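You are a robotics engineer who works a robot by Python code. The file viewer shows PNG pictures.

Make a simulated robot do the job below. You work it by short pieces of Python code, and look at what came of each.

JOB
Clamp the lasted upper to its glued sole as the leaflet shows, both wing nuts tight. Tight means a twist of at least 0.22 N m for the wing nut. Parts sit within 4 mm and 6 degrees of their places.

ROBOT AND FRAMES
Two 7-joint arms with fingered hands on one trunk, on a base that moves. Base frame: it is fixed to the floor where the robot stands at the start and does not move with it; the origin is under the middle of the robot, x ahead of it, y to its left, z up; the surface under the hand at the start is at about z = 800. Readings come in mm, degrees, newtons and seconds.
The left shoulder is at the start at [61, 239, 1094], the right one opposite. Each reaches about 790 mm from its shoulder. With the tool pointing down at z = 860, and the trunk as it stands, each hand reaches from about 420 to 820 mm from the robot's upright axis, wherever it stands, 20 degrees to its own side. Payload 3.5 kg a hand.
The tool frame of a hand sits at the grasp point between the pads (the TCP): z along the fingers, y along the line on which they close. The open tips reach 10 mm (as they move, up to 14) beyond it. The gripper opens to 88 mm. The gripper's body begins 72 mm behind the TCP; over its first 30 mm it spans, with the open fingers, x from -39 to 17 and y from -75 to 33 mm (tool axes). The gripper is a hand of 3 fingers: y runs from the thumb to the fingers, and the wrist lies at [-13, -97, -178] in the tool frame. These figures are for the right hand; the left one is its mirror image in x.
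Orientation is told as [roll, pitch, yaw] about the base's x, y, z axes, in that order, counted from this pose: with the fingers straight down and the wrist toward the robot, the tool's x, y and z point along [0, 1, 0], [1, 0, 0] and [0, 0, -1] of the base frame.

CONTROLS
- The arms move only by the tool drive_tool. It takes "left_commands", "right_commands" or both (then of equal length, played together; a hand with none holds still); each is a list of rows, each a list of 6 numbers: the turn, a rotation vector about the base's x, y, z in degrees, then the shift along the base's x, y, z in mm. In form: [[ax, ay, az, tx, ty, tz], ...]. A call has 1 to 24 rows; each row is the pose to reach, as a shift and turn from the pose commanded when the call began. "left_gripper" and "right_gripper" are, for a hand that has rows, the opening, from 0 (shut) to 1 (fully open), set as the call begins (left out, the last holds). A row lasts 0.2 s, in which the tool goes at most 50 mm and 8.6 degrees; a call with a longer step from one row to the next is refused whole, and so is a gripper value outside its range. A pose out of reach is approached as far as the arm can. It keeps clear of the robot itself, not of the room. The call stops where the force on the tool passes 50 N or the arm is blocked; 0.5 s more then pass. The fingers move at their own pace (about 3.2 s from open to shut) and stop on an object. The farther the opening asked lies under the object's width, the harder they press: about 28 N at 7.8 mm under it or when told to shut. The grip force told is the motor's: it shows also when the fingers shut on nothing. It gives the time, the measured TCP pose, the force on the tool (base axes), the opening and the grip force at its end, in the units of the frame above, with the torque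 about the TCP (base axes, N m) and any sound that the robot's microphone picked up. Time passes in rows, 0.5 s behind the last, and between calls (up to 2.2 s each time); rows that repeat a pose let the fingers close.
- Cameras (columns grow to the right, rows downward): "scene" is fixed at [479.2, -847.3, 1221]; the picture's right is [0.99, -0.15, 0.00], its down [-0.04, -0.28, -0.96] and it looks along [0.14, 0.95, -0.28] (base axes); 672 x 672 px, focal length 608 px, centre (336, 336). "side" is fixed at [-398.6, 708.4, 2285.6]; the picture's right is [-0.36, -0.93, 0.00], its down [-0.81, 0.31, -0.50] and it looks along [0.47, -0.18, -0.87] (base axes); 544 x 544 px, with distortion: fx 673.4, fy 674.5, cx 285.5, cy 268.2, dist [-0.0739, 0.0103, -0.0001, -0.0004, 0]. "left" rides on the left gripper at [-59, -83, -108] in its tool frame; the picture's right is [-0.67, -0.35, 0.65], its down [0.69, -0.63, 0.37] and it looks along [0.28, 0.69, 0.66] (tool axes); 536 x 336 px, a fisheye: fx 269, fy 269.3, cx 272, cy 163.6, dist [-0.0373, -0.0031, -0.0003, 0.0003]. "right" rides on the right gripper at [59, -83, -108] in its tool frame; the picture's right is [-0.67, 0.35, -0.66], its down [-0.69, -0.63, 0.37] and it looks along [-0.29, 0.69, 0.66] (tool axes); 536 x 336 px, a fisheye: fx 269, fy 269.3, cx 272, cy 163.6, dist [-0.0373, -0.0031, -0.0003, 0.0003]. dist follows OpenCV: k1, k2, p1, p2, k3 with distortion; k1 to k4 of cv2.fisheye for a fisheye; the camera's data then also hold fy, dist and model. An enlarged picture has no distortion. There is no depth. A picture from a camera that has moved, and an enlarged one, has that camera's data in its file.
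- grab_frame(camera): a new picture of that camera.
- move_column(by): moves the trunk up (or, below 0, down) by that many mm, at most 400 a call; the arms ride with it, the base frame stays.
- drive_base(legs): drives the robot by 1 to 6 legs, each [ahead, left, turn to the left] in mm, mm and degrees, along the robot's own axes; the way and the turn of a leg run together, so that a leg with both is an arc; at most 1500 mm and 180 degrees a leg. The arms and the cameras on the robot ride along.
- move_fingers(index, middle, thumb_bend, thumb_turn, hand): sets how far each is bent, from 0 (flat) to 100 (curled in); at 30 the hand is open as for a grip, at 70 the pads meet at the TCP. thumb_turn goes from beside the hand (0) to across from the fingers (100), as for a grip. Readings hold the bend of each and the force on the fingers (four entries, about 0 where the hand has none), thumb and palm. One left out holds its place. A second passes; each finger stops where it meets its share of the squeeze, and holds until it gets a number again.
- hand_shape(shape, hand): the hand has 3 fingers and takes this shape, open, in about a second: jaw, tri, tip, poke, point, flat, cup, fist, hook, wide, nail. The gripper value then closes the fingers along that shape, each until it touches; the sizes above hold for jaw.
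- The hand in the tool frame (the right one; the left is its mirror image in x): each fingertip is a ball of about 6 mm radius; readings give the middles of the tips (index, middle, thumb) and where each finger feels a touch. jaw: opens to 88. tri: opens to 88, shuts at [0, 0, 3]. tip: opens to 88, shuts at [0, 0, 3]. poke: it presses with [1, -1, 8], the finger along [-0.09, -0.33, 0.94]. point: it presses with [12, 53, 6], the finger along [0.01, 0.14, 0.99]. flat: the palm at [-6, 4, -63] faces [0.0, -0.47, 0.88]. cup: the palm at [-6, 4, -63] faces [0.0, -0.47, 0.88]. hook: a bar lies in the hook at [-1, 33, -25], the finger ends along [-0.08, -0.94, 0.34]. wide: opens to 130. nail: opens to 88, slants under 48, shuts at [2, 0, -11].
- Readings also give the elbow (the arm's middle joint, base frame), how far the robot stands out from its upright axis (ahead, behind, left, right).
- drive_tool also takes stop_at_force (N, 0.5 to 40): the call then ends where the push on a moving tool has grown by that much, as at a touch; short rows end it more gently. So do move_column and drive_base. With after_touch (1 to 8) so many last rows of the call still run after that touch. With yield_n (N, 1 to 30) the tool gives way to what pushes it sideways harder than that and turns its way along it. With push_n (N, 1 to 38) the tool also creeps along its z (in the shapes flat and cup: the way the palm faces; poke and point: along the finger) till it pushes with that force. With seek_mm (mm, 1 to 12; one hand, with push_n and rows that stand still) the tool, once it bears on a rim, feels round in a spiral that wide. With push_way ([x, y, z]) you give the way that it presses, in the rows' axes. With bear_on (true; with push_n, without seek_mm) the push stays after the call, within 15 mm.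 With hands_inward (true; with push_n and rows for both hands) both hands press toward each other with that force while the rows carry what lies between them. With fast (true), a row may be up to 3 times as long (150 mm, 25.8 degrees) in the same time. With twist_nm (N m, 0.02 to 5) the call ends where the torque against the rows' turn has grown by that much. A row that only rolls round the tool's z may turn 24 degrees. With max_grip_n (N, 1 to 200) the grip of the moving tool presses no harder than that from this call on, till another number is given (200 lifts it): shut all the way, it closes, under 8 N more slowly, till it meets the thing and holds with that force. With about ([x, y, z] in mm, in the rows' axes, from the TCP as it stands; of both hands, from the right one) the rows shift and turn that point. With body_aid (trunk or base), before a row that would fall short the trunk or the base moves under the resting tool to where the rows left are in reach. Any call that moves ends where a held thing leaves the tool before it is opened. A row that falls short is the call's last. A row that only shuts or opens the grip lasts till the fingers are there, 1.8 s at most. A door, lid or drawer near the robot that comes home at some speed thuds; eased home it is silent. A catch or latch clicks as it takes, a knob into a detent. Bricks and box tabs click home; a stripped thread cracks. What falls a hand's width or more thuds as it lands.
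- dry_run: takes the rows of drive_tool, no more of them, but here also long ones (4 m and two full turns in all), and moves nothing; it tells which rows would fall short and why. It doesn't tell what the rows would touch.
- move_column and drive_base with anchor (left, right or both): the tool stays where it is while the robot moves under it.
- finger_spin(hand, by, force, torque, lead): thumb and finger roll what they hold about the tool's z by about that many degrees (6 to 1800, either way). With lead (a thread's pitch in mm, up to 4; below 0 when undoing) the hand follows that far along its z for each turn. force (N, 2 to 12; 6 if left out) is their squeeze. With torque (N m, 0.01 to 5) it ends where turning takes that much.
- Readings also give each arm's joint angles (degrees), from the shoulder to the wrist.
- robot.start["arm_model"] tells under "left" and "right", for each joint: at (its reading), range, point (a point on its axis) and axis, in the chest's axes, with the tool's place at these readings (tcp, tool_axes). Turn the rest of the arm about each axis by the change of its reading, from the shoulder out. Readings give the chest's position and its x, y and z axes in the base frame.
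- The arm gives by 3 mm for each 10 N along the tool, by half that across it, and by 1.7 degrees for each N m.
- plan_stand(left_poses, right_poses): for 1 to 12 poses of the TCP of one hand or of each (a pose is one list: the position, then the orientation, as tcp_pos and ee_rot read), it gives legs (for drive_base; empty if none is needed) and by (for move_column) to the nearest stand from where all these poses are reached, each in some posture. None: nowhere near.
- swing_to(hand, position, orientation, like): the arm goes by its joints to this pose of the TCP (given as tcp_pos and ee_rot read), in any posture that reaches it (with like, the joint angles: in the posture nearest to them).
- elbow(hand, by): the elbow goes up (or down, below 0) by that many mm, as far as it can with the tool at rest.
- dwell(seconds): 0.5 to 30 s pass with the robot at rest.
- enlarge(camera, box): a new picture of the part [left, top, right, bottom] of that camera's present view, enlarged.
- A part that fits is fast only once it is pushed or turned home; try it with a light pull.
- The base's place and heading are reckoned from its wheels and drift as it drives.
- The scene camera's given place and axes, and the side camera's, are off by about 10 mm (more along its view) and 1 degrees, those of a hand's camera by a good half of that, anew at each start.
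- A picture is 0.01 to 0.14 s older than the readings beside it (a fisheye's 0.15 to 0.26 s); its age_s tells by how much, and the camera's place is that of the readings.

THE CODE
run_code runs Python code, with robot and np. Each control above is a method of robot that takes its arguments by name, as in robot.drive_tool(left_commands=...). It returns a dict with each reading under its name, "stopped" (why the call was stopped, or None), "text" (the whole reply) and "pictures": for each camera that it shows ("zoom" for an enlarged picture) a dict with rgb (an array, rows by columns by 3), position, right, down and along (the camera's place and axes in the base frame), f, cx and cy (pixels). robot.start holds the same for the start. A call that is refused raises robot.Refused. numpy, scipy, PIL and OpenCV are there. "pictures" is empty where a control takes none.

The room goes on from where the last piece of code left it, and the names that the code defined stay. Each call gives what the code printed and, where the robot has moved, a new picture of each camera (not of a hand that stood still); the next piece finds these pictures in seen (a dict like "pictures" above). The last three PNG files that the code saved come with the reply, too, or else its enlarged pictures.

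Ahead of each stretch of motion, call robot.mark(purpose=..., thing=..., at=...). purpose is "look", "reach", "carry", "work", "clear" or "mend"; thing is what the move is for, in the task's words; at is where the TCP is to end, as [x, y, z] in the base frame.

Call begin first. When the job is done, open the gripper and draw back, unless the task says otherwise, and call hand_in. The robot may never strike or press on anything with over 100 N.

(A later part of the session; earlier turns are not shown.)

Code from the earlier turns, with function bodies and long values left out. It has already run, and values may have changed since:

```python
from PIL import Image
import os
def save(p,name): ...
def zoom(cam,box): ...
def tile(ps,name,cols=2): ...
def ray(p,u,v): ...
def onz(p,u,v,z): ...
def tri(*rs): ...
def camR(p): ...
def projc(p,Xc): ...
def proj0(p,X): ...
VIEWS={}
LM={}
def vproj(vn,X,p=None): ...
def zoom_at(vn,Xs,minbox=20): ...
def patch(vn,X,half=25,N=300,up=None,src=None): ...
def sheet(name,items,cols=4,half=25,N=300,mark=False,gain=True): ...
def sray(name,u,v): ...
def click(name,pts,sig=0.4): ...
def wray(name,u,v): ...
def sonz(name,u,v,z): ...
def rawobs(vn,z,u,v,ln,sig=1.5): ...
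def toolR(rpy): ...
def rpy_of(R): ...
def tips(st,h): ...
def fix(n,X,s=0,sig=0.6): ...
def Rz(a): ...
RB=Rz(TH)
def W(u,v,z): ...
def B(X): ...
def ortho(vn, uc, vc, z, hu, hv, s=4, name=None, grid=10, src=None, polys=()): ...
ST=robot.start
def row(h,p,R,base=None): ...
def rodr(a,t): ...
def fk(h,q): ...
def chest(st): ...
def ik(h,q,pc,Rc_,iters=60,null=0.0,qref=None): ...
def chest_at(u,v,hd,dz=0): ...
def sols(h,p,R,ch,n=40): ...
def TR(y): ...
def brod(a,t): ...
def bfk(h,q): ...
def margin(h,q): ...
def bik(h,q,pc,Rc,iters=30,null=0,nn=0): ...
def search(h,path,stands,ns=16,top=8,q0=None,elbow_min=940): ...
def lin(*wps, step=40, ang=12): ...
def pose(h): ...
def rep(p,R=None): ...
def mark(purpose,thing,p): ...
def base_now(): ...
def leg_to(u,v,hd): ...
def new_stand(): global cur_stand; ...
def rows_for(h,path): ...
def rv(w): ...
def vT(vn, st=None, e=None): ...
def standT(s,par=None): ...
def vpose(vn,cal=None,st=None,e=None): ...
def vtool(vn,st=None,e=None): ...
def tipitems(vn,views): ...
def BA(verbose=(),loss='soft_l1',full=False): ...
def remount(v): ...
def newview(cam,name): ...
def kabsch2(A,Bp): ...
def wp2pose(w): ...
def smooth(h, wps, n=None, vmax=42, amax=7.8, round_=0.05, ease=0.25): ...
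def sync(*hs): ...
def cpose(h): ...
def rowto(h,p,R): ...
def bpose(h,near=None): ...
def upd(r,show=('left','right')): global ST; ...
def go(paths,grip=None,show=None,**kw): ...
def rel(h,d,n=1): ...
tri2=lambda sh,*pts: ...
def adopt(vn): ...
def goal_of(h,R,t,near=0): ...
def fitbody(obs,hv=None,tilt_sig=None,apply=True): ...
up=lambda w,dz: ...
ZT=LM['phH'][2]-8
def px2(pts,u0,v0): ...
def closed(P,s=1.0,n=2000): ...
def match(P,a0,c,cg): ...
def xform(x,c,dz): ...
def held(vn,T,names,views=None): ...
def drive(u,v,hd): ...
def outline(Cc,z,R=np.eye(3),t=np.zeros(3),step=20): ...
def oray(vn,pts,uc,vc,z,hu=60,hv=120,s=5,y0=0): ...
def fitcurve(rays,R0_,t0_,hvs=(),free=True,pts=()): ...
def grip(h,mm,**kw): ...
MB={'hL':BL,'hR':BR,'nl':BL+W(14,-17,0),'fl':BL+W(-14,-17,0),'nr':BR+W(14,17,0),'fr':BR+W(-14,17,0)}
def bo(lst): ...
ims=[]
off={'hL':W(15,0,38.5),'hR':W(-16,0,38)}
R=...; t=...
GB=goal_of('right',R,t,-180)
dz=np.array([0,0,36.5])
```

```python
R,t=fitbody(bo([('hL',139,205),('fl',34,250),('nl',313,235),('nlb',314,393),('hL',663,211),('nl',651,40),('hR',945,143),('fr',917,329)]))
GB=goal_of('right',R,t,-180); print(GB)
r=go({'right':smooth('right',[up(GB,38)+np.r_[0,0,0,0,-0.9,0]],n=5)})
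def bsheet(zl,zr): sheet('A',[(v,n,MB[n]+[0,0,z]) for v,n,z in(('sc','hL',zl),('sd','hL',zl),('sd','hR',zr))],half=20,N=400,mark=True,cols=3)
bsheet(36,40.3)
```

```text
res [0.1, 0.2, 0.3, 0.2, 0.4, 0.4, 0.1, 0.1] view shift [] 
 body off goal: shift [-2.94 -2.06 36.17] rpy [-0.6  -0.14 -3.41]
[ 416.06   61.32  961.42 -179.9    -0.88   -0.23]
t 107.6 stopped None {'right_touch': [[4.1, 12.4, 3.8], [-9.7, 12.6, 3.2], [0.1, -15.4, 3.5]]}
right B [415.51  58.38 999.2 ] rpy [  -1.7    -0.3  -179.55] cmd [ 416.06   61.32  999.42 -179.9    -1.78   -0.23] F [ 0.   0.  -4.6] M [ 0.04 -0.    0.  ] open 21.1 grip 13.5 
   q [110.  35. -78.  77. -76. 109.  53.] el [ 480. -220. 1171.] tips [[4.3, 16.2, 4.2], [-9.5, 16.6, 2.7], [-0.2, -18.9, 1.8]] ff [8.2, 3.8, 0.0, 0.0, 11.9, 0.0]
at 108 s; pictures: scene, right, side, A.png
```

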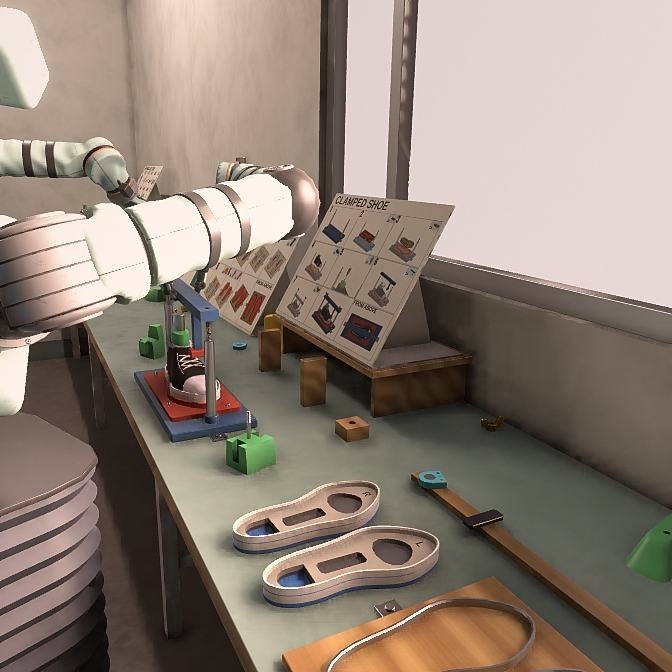

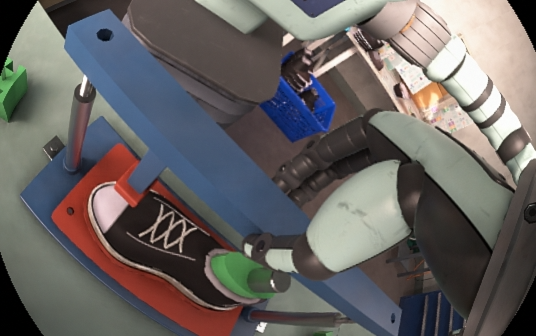

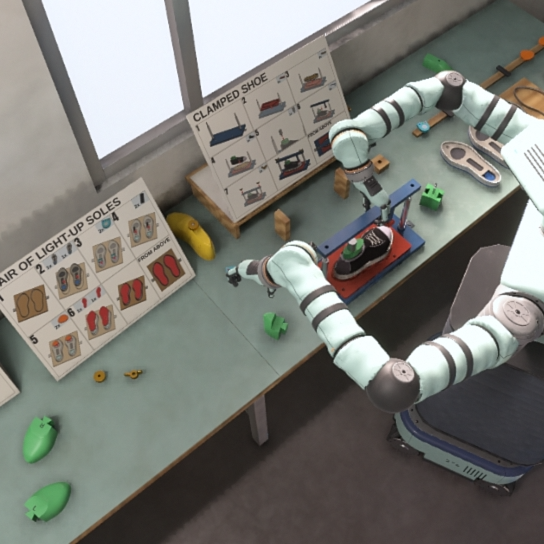

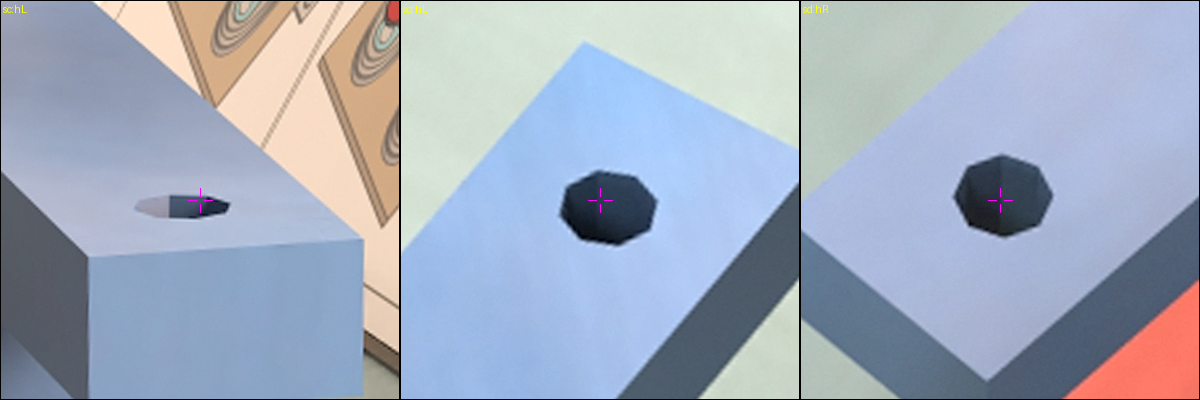

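```python
R,t=fitbody(bo([('hL',182,206),('fl',89,256),('nl',363,239),('hL',608,208),('nl',584,41),('hR',1004,195),('fr',987,380)]))
eL,eR=[B(R@(MB[n]-[0,0,16])+t-(MB[n]-[0,0,16])) for n in('hL','hR')]; print(eL,eR)
d=-(0.75*eL+0.25*eR)
w=bpose('right',-180)
r=go({'right':[wp2pose(w+np.r_[d[0],d[1],z,0,0,0]) for z in(-0.6,-4.2)]})
bsheet(31.5,36)
```

```text
res [0.3, 0.3, 0.4, 0.5, 0.5, 0.1, 0.0] view shift [] 
 body off goal: shift [-1.34  0.31 37.37] rpy [ 1.39 -0.41 -0.19]
[-1.45  0.72 35.57] [-0.6   0.64 42.3 ]
t 108.4 stopped None {'right_touch': [[3.7, 12.8, 3.1], [-10.1, 12.8, 2.9], [0.1, -15.1, 3.8]]}
right B [416.04  57.76 994.3 ] rpy [  -1.6    -0.3  -179.55] cmd [ 417.3    60.62  995.22 -179.9    -1.78   -0.23] F [-0.32 -0.31 -4.1 ] M [ 0.    0.01 -0.01] open 21.1 grip 12.7 
   q [109.  34. -78.  77. -76. 109.  53.] el [ 482. -222. 1168.] tips [[4.3, 16.2, 4.2], [-9.5, 16.6, 2.7], [-0.2, -18.9, 1.8]] ff [8.3, 3.7, 0.0, 0.0, 11.9, 0.0]
at 108 s; pictures: scene, right, side, A.png
```

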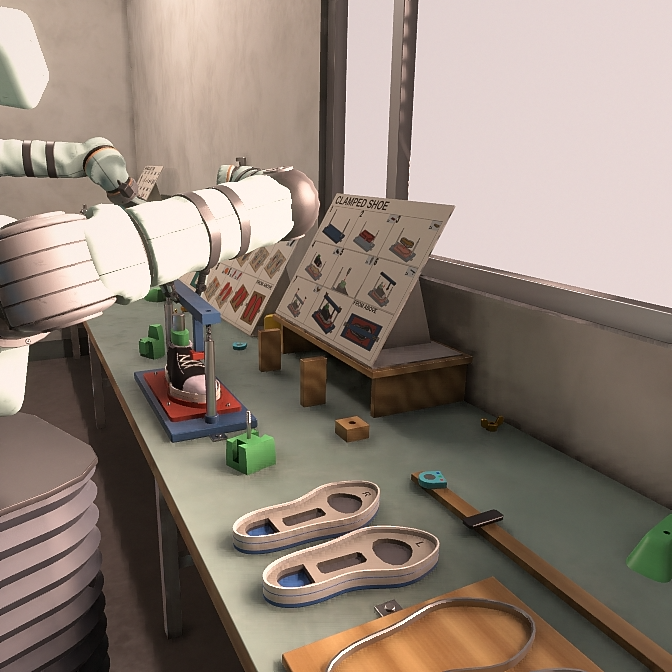

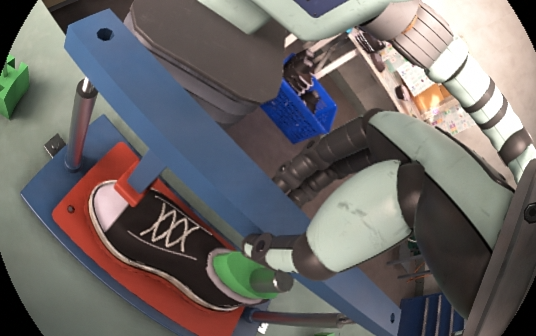

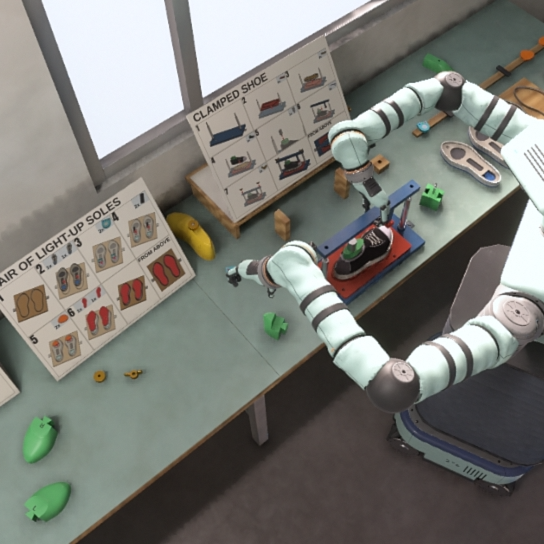

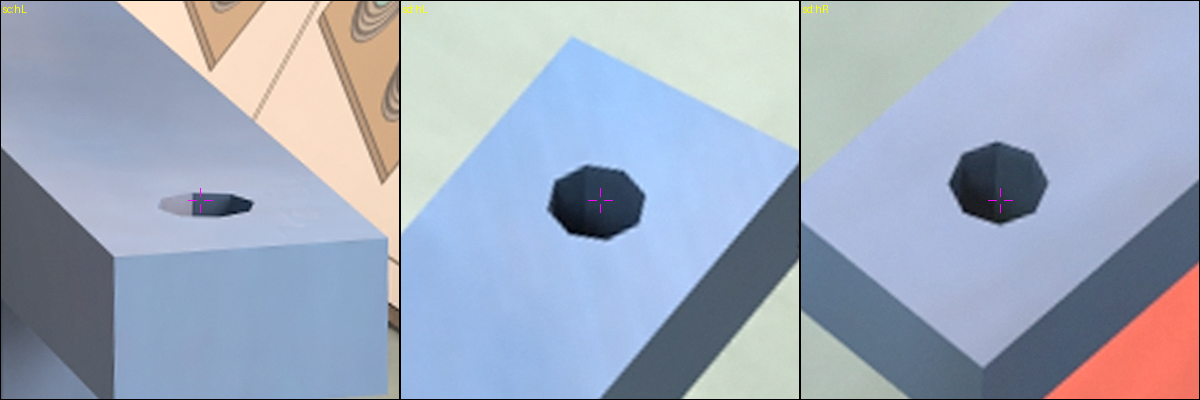

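```python
R,t=fitbody(bo([('hL',206,205),('fl',114,257),('nl',387,238),('nlb',387,394),('hL',597,202),('nl',572,37),('hR',998,183),('fr',982,367)]))
eL,eR=[B(R@(MB[n]-[0,0,16])+t-(MB[n]-[0,0,16])) for n in('hL','hR')]; print(eL,eR)
d=-(eL+eR)/2
w=bpose('right',-180)
r=go({'right':[wp2pose(w+np.r_[d[0],d[1],z,0,a,0]) for z,a in((-1,0.3),(-3,0.7),(-6,1.0),(-11,1.2))]},stop_at_force=5)
bsheet(23.5,24)
```

```text
res [0.2, 0.1, 0.1, 0.1, 0.1, 0.2, 0.0, 0.0] view shift [] 
 body off goal: shift [ 0.46  0.04 32.7 ] rpy [ 1.6  -0.25  0.  ]
[ 0.53  0.45 30.95] [ 0.48  0.35 38.67]
t 109.7 stopped None {'right_touch': [[3.6, 13.5, 3.9], [-10.1, 13.1, 3.3], [-0.5, -15.7, 3.1]]}
right B [417.19  58.31 983.5 ] rpy [  -0.8    -0.1  -179.65] cmd [ 416.8    60.22  984.22 -179.9    -0.58   -0.23] F [-0.61 -0.53 -4.4 ] M [-0.01  0.    0.02] open 21.1 grip 13.3 
   q [109.  34. -79.  76. -77. 109.  53.] el [ 481. -216. 1164.] tips [[4.3, 16.2, 4.2], [-9.5, 16.6, 2.7], [-0.2, -18.9, 1.8]] ff [8.3, 3.7, 0.1, 0.0, 11.9, 0.0]
at 110 s; pictures: scene, right, side, A.png
```

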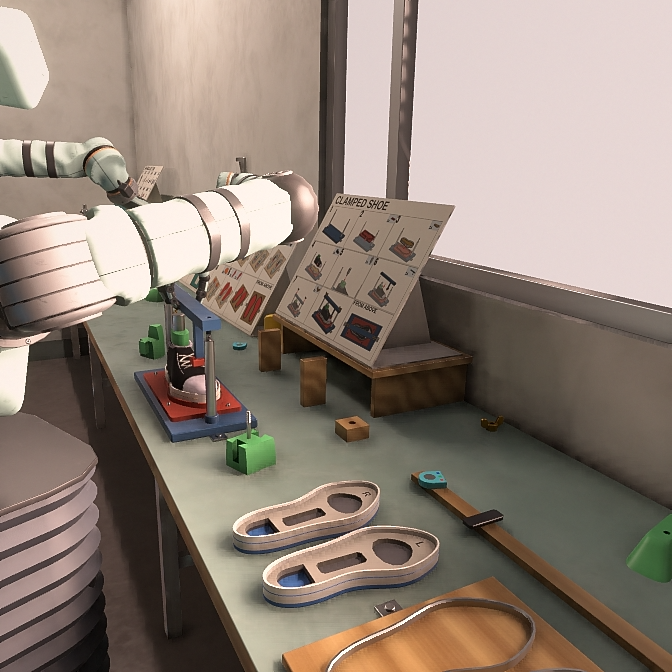

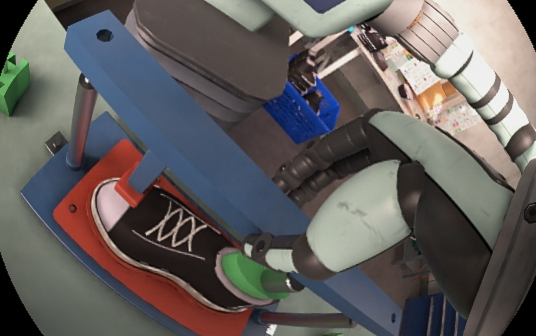

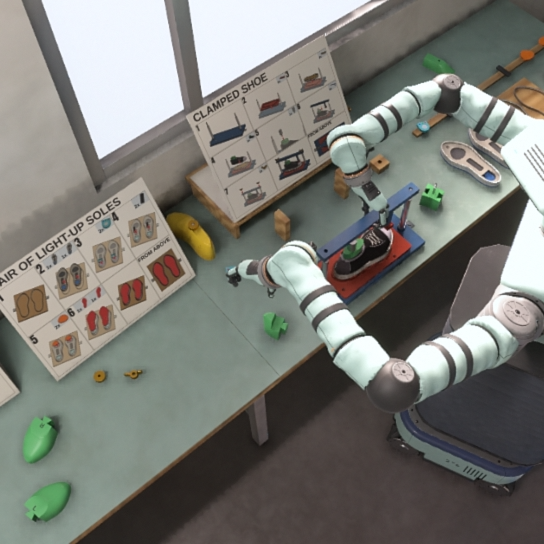

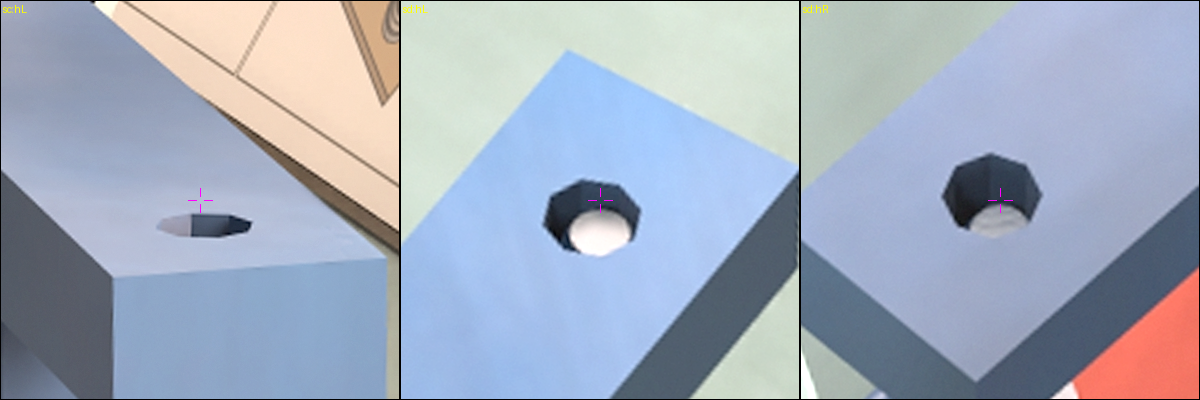

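```python
w=bpose('right',-180)
r=go({'right':[wp2pose(w+np.r_[-0.3,-0.4,z,0,a,0]) for z,a in((-4,0.4),(-9,0.6),(-14,0.6),(-18.5,0.6),(-21.5,0.6),(-23.5,0.6),(-24.7,0.6))]},stop_at_force=8)
bsheet(0,0)
tile([zoom('scene',[125,280,265,445])],'B.png',1)
```

```text
t 111.4 stopped None {'right_touch': [[3.9, 13.4, 4.3], [-8.9, 12.9, 2.6], [-0.8, -14.8, 3.1]]}
right B [418.59  57.17 960.  ] rpy [  -0.3    -0.6  -179.65] cmd [ 416.5    59.82  959.52 -179.9     0.02   -0.23] F [-0.11  1.52  0.4 ] M [ 0.02  0.   -0.02] open 20.0 grip 13.0 
   q [106.  33. -80.  77. -77. 107.  53.] el [ 482. -217. 1149.] tips [[4.3, 16.2, 4.2], [-9.1, 17.0, 3.3], [-1.2, -18.3, 2.6]] ff [8.9, 3.8, 0.0, 0.0, 12.9, 0.1]
at 111 s; pictures: scene, right, side, A.png, B.png
```

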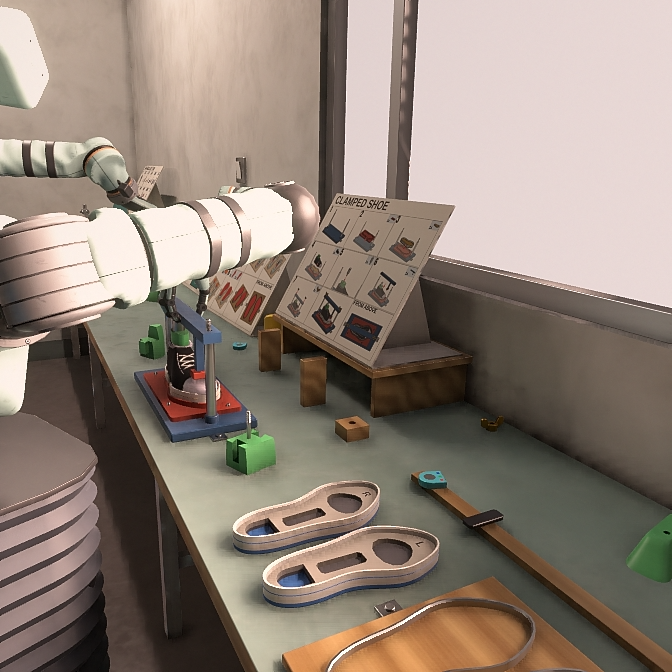

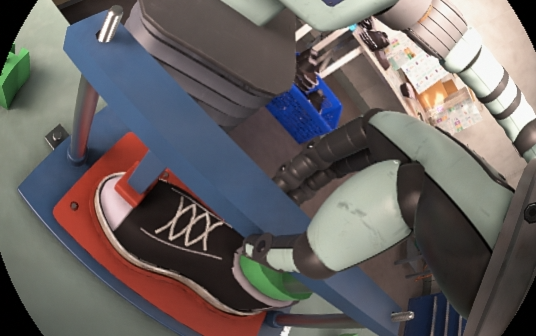

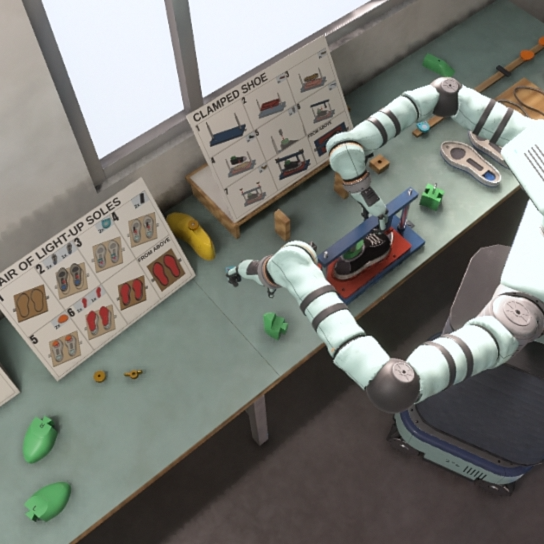

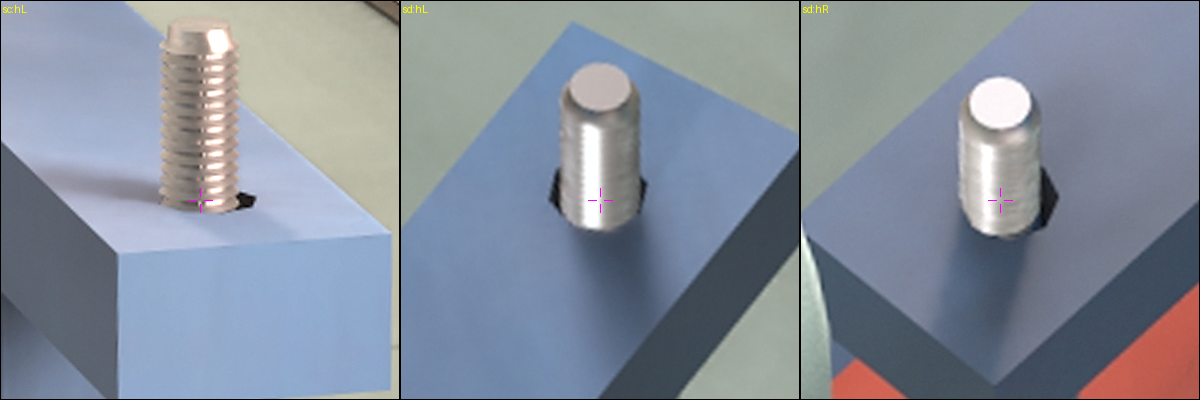

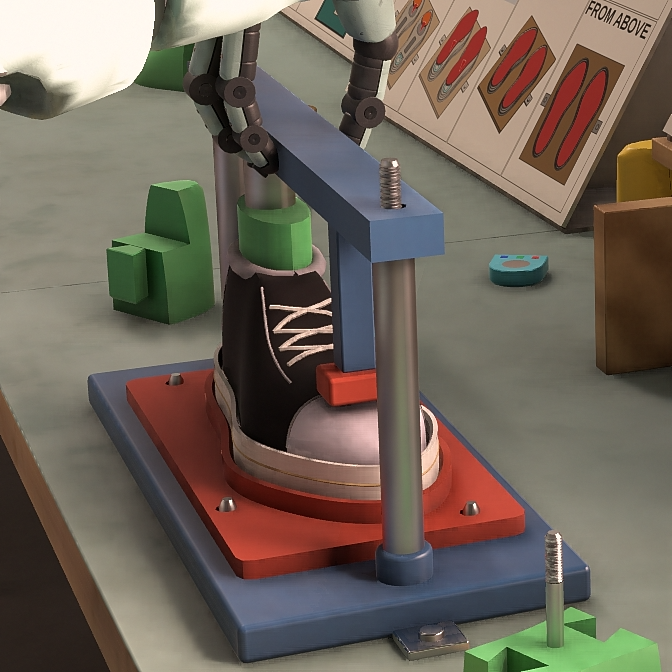

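```python
mark('clear','clamp beam',W(417,60,1020))
grip('right',46)
LM['nutL']=W(532,693,ZT+10)
a=ortho('sd',532,693,ZT+20,35,35,s=7); b=ortho('sd',532,693,ZT+10,35,35,s=7); c=ortho('sc',833,-260,ZT+20.3,35,35,s=7); tile([a,b,c],'A.png',3)
w=bpose('right',-180)
nr=B(LM['nutR']); print(nr)
for tilt in(0,20,30):
    wps=[(w[0],w[1],1025,-175),(520,-100,1040,-120),(700,-280,950,-65,tilt*0.8,0),(nr[0],nr[1],860,-55,tilt,0),(nr[0],nr[1],810,-55,tilt,0)]
    p,R=wp2pose(wps[-1]); print('wrist',B(p+R@[-13,-97,-178]),'cam',B(p+R@[59,-83,-108]))
    print(tilt,robot.dry_run(right_commands=rows_for('right',smooth('right',wps,n=24)))['text'])
```

```text
t 113.5 stopped None {'left_mean force': [0.01, -0.03, 0.13], 'right_mean force': [-0.07, 0.13, -0.83]}
right B [418.59  57.17 960.4 ] rpy [  -0.3    -0.6  -179.55] cmd [ 416.5    59.82  959.52 -179.9     0.02   -0.23] F [ 0.41  0.28 -0.8 ] M [ 0.    0.   -0.01] open 45.3 grip 0.0 
   q [107.  33. -80.  77. -77. 107.  53.] el [ 482. -217. 1149.] tips [[4.7, 28.3, 3.7], [-8.9, 29.0, 3.4], [0.1, -30.0, 2.0]] ff [0.1, 0.0, 0.0, 0.0, 0.0, 0.0]
[ 833.43 -259.61  811.03]
wrist [ 767.15 -187.61  988.  ] cam [ 834.16 -157.78  918.  ]
0 right hand would fall short: row 24 (row 24: the arm is stretched; short by 10.0 mm and 0.0 degrees; the last pose is in reach with the trunk moved by -100.0 mm; with body_aid the robot looks for a place from which the rows are in reach)
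right fingertips at the last pose, as now bent (base frame): [[901.0, 20.0, 805.0], [893.0, 8.0, 806.0], [850.0, 50.0, 807.0]]
wrist [ 717.92 -222.07  972.82] cam [ 800.98 -181.    931.67]
20 every row is in reach
right fingertips at the last pose, as now bent (base frame): [[902.0, 21.0, 807.0], [894.0, 10.0, 804.0], [850.0, 50.0, 807.0]]
wrist [ 695.67 -237.65  957.65] cam [ 783.45 -193.28  933.03]
30 every row is in reach
right fingertips at the last pose, as now bent (base frame): [[902.0, 21.0, 808.0], [895.0, 11.0, 802.0], [851.0, 51.0, 808.0]]
at 114 s; pictures: scene, right, side, A.png
```

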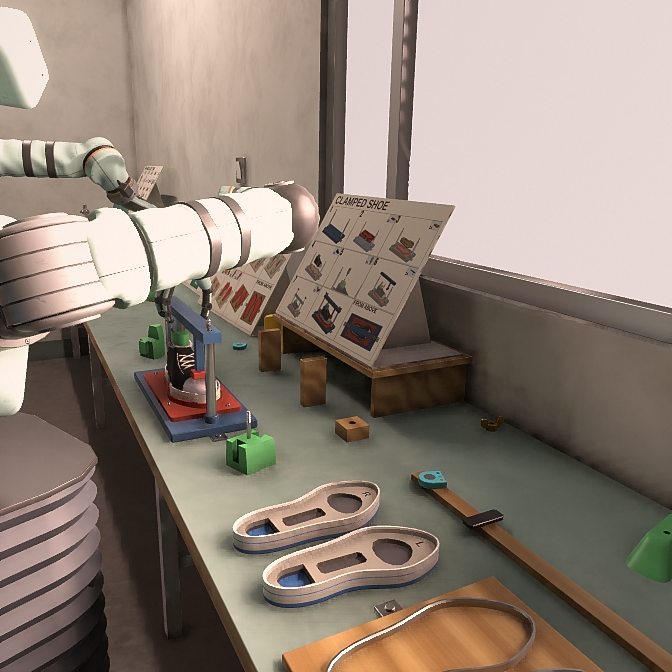

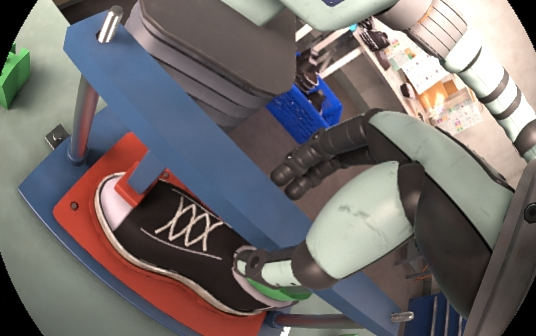

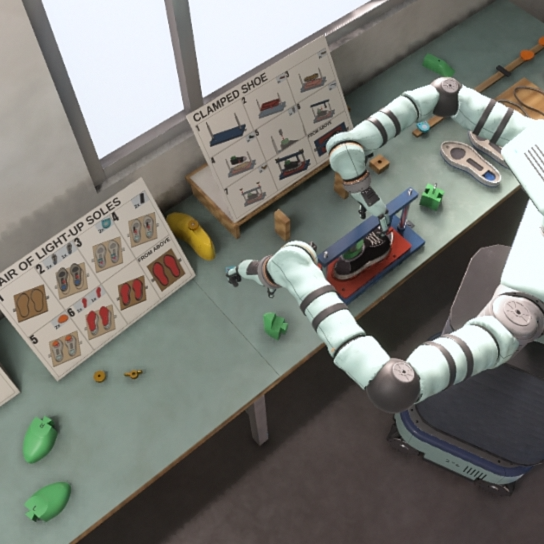

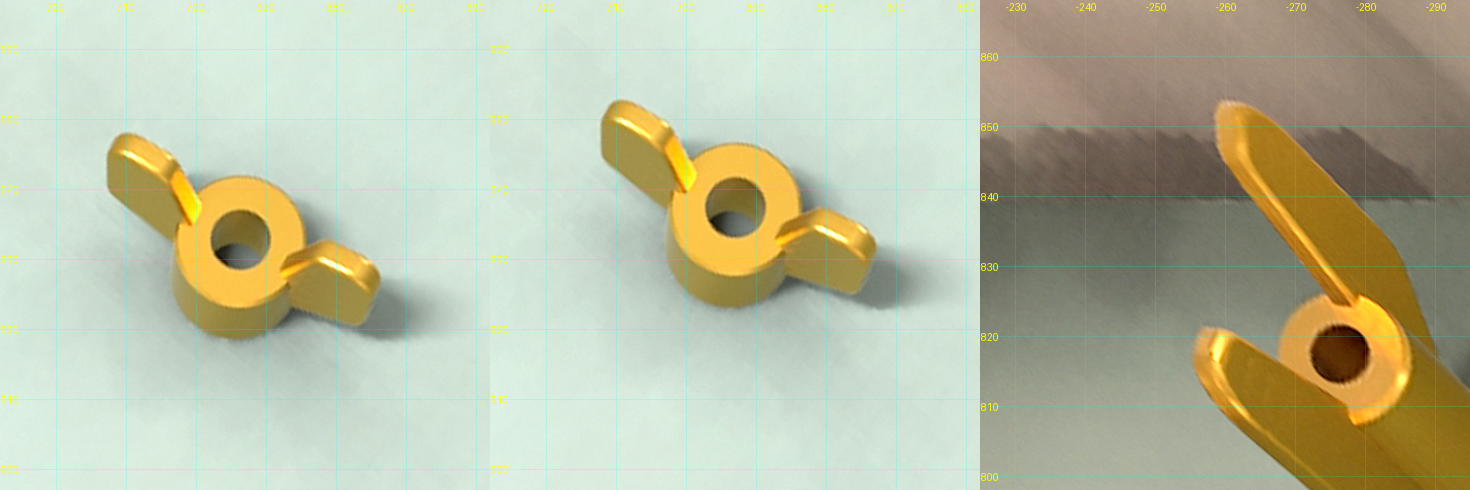

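```python
mark('reach','first wing nut',W(nr[0],nr[1],809))
r=go({'right':smooth('right',[(w[0],w[1],1020,-176),(520,-105,1040,-120,3,0),(700,-285,950,-70,16,0),(795,-268,868,-57,20,0)],n=21,round_=0.04)})
r=upd(robot.hand_shape(shape='tip',hand='right'),('right',)); print(ST['right_bend'])
newview('right','r31')
sheet('A',[('r31',n) for n in('nutR','lfBR')],half=25,N=400,mark=True,cols=2)
sheet('B',[('sc','h',cpose('right')[0]+[0,0,40]),('sd','h',cpose('right')[0]+[0,0,40])],half=130,N=700,cols=2)
```

```text
t 118.8 stopped None {}
right B [ 797.   -268.54  868.5 ] rpy [ 19.6    0.1  -57.05] cmd [ 795. -268.  868.  -57.   20.    0.] F [-0.09  0.67  0.3 ] M [ 0.02 -0.02  0.03] open 45.4 grip 0.0 
   q [ 106.   65. -118.   76. -131.   71.  -66.] el [ 486. -386. 1168.] tips [[3.6, 29.1, 4.3], [-8.9, 29.0, 3.4], [0.1, -30.0, 2.0]] ff [0.0, 0.1, 0.1, 0.1, 0.0, 0.0]
t 119.7 stopped None {}
right B [ 796.94 -268.41  868.5 ] rpy [ 19.6    0.1  -57.05] cmd [ 795. -268.  868.  -57.   20.    0.] F [-0.1 -0.6  0.1] M [ 0.03 -0.01  0.  ] open 83.2 grip 0.0 
   q [ 106.   65. -118.   76. -131.   71.  -66.] el [ 486. -386. 1168.] tips [[0.2, 49.9, 1.5], [-8.3, -3.1, -37.1], [-0.1, -49.7, 1.7]] ff [0.0, 0.1, 0.1, 0.1, 0.0, 0.0]
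[30.0, 91.0, 34.0, 97.0]
at 120 s; pictures: scene, right, side, A.png, B.png
```

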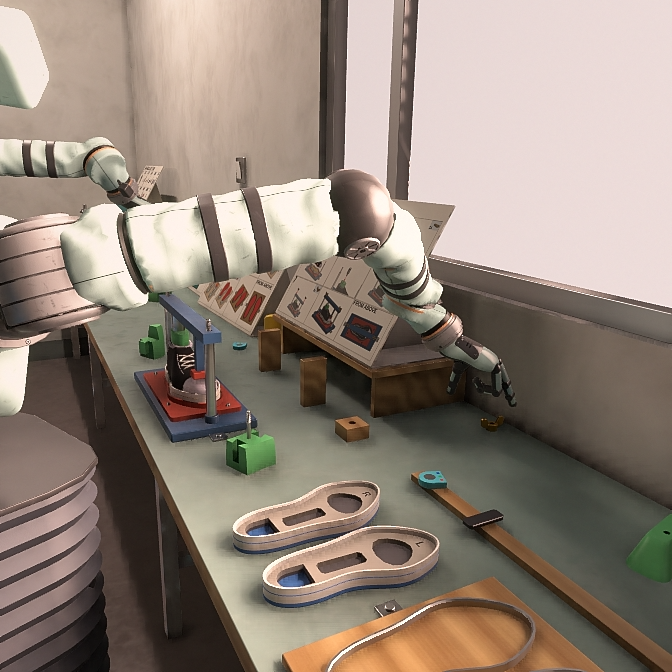

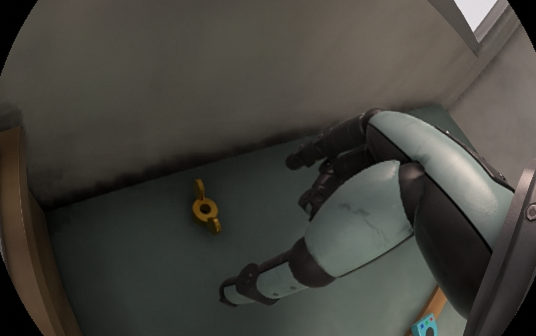

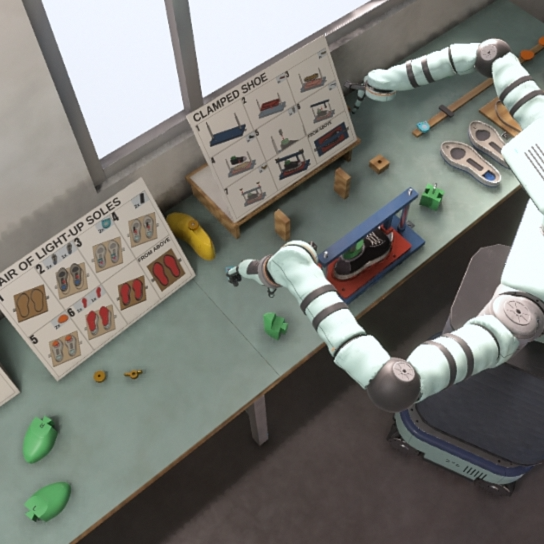

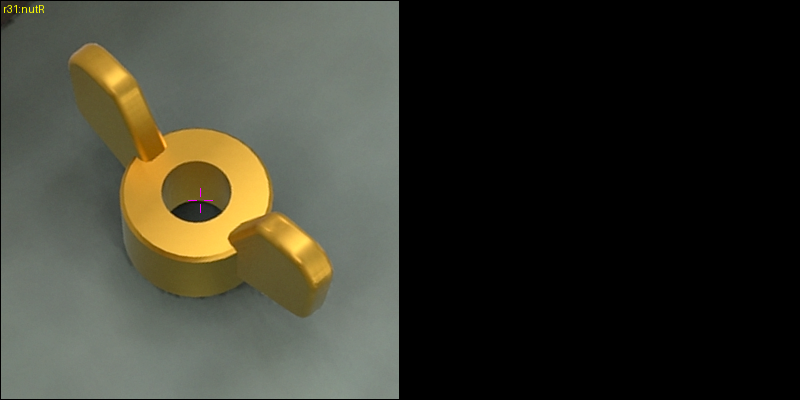

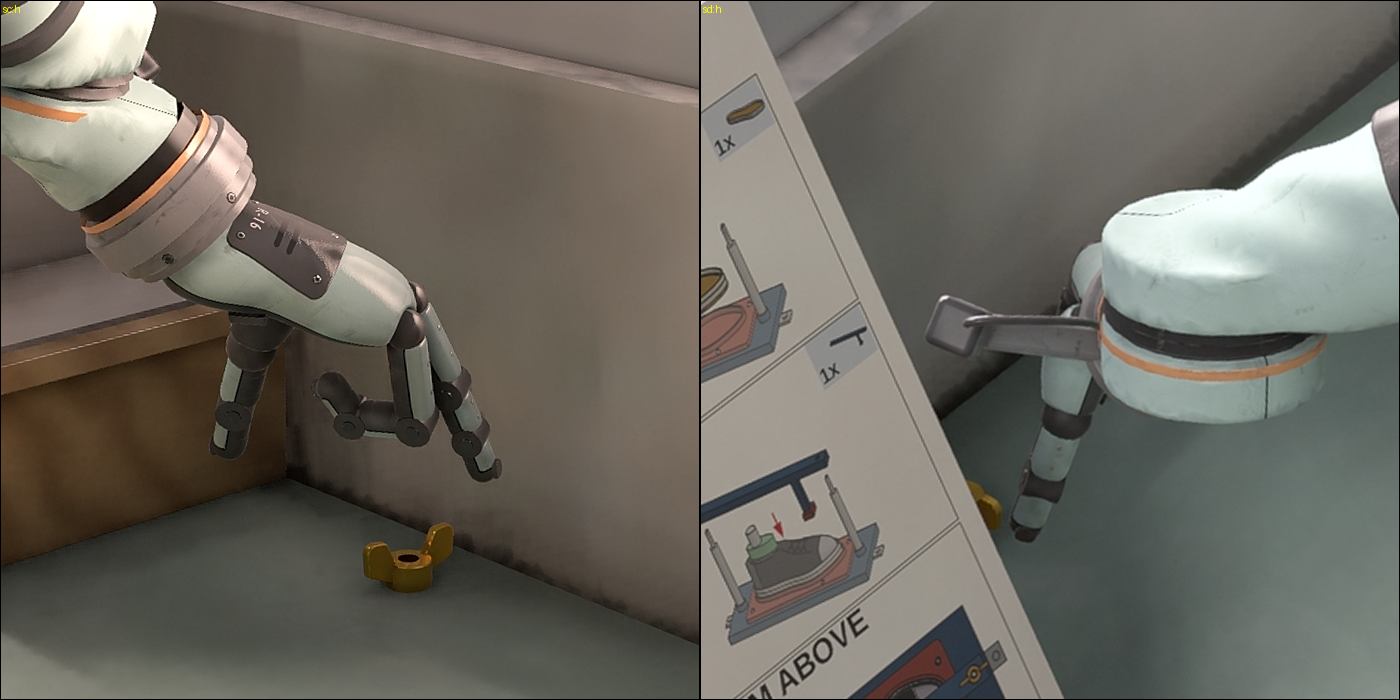

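```python
click('A',[(197,192)],0.2); BA(['nutR']); adopt('r31')
def at_tool(X,off,yaw,roll=0,pitch=0):
    R=RB@toolR([roll,pitch,yaw]); return np.r_[B(np.array(X)-R@np.array(off,float)),yaw,roll,pitch]
GN=at_tool(LM['nutR']-[0,0,3.7],(0,0,3),-58,20); print(GN)
r=go({'right':smooth('right',[up(GN+np.r_[-4,0,0,0,0,0],40),up(GN,22),up(GN,4)],n=9)},grip={'right':31/88})
newview('right','r32')
sheet('A',[('r32','nutR'),('sc','nutR')],half=35,N=700,mark=True,cols=2)
```

```text
cost 50.2 obs 143 bad [('sc', 'L1m', 1.4), ('sd', 'L1i', 1.4), ('sc', 'l2t', 1.9)]
stand 2 [-2.59  0.7 ] -0.52
r26 err [-0.01 -0.01 -0.03] [-0.41 -1.21  0.8 ]
r31 err [0.   0.01 0.  ] [-0.63  0.32 -0.35]
nutR [ 833.58 -259.7   811.05] sc:0.0 r0:0.0 r2:0.0 r12:0.1 r18:0.1 r31:0.0
right true [ 796.26 -268.05  868.15] [ 19.6    0.1  -57.05] minus cmd [ 1.31 -0.08  0.15]
[ 832.71 -260.24  810.17  -58.     20.      0.  ]
t 122.0 stopped None {}
right B [ 830.94 -261.64  812.2 ] rpy [ 20.4   -0.5  -58.05] cmd [ 832.71 -260.24  814.17  -58.     20.      0.  ] F [ 0.26  0.44 -0.1 ] M [-0.02 -0.    0.03] open 32.2 grip 0.1 
   q [  96.   55. -115.   58. -128.   64.  -67.] el [ 501. -348. 1112.] tips [[0.6, 21.6, 2.8], [-6.4, -3.0, -38.7], [-0.1, -21.9, 3.3]] ff [0.1, 0.1, 0.0, 0.1, 0.0, 0.0]
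at 122 s; pictures: scene, right, side, A.png
```

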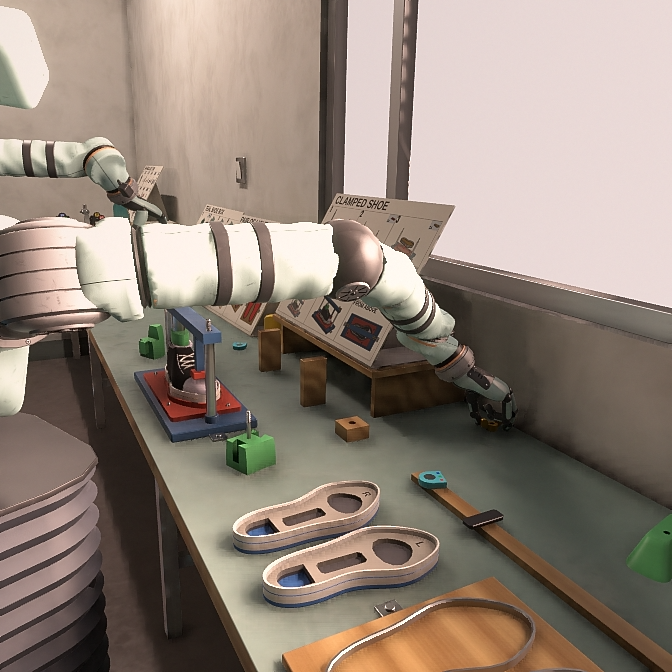

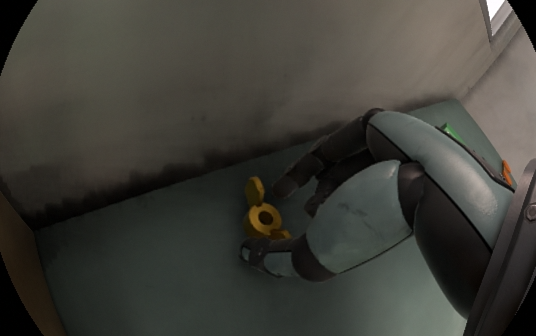

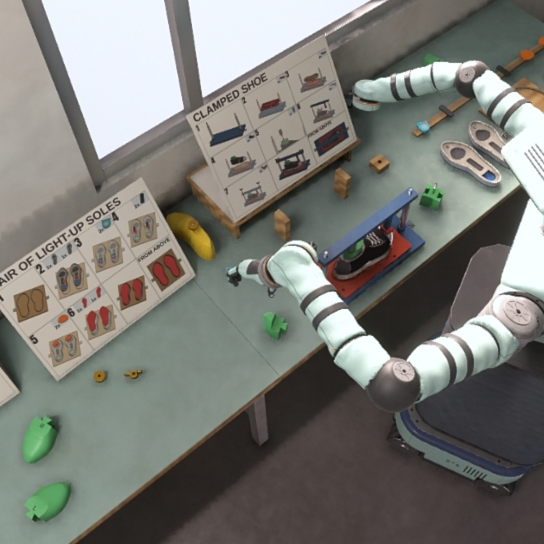

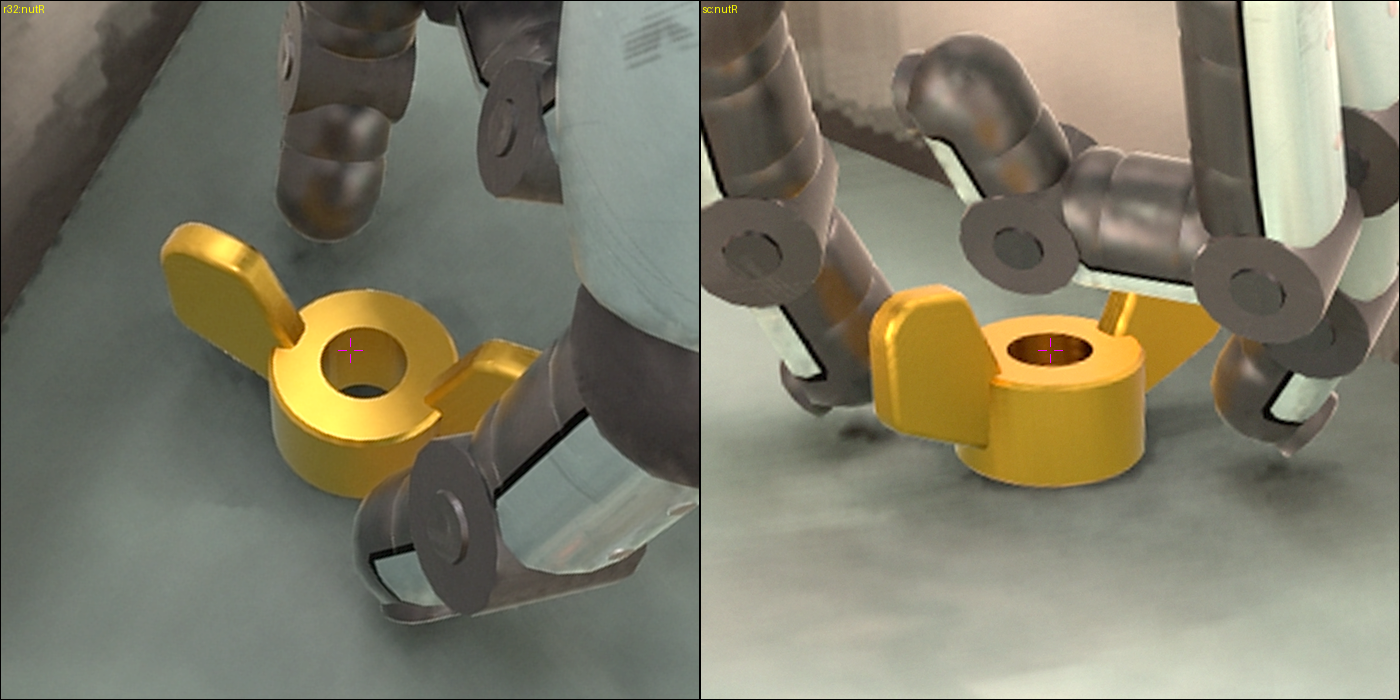

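```python
VIEWS['r32']['tips'][0]=[0.2,21.7,3]; tipitems('r32',[])
click('A',[(364,363)],0.2); click('A',[(330,189,'r32i'),(1268,388,'r32i')],0.5); BA(['nutR','r32i']); adopt('r32')
GN=at_tool(LM['nutR']-[0,0,3.7],(0,0,3),-58,20.4,-0.5); print(GN)
r=go({'right':[wp2pose(GN)]})
grip('right',0,max_grip_n=8)
newview('right','r33')
sheet('A',[('r33','nutR'),('sc','nutR')],half=35,N=700,mark=True,cols=2)
```

```text
cost 52.4 obs 146 bad [('sc', 'L1m', 1.4), ('sc', 'l2t', 1.9)]
stand 2 [-2.55  0.65] -0.52
r31 err [0.   0.01 0.  ] [-1.02  0.43 -0.5 ]
r32 err [ 0.  0. -0.] [ 1.18 -0.38  0.48]
nutR [ 833.32 -259.54  811.  ] sc:0.1 r0:0.0 r2:0.0 r12:0.1 r18:0.1 r31:0.0 r32:0.1
r32i [ 844.68 -279.85  810.12] r32:0.5 sc:0.5
right true [ 832.14 -262.07  812.68] [ 20.4   -0.5  -58.05] minus cmd [-0.6  -1.8  -1.49]
[ 832.42 -260.07  810.11  -58.     20.4    -0.5 ]
t 122.7 stopped None {}
right B [ 831.72 -260.15  811.1 ] rpy [ 20.4   -0.5  -58.05] cmd [ 832.42 -260.07  810.11  -58.     20.4    -0.5 ] F [ 0.79 -0.17  0.3 ] M [ 0.02 -0.01 -0.02] open 31.8 grip 0.1 
   q [  96.   54. -115.   57. -128.   64.  -67.] el [ 503. -347. 1111.] tips [[0.6, 21.6, 2.8], [-6.4, -3.0, -38.7], [-0.1, -21.9, 3.3]] ff [0.0, 0.0, 0.0, 0.1, 0.1, 0.0]
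t 124.4 stopped None {'left_mean force': [-0.14, 0.12, 0.0], 'right_mean force': [-0.06, 0.02, 0.3], 'right_touch': [[0.8, 10.3, 2.9], None, [-0.9, -8.1, 1.8]]}
right B [ 831.78 -260.27  810.9 ] rpy [ 20.4   -0.5  -58.05] cmd [ 832.42 -260.07  810.11  -58.     20.4    -0.5 ] F [ 0.21 -0.92  0.1 ] M [ 0.02  0.02 -0.02] open 17.0 grip 7.7 
   q [  96.   54. -115.   57. -128.   64.  -67.] el [ 503. -347. 1111.] tips [[-0.2, 13.2, 2.9], [-6.5, -2.9, -44.3], [-0.1, -11.0, 1.8]] ff [6.6, 0.0, 0.0, 0.0, 6.6, 0.0]
at 124 s; pictures: scene, right, side, A.png
```

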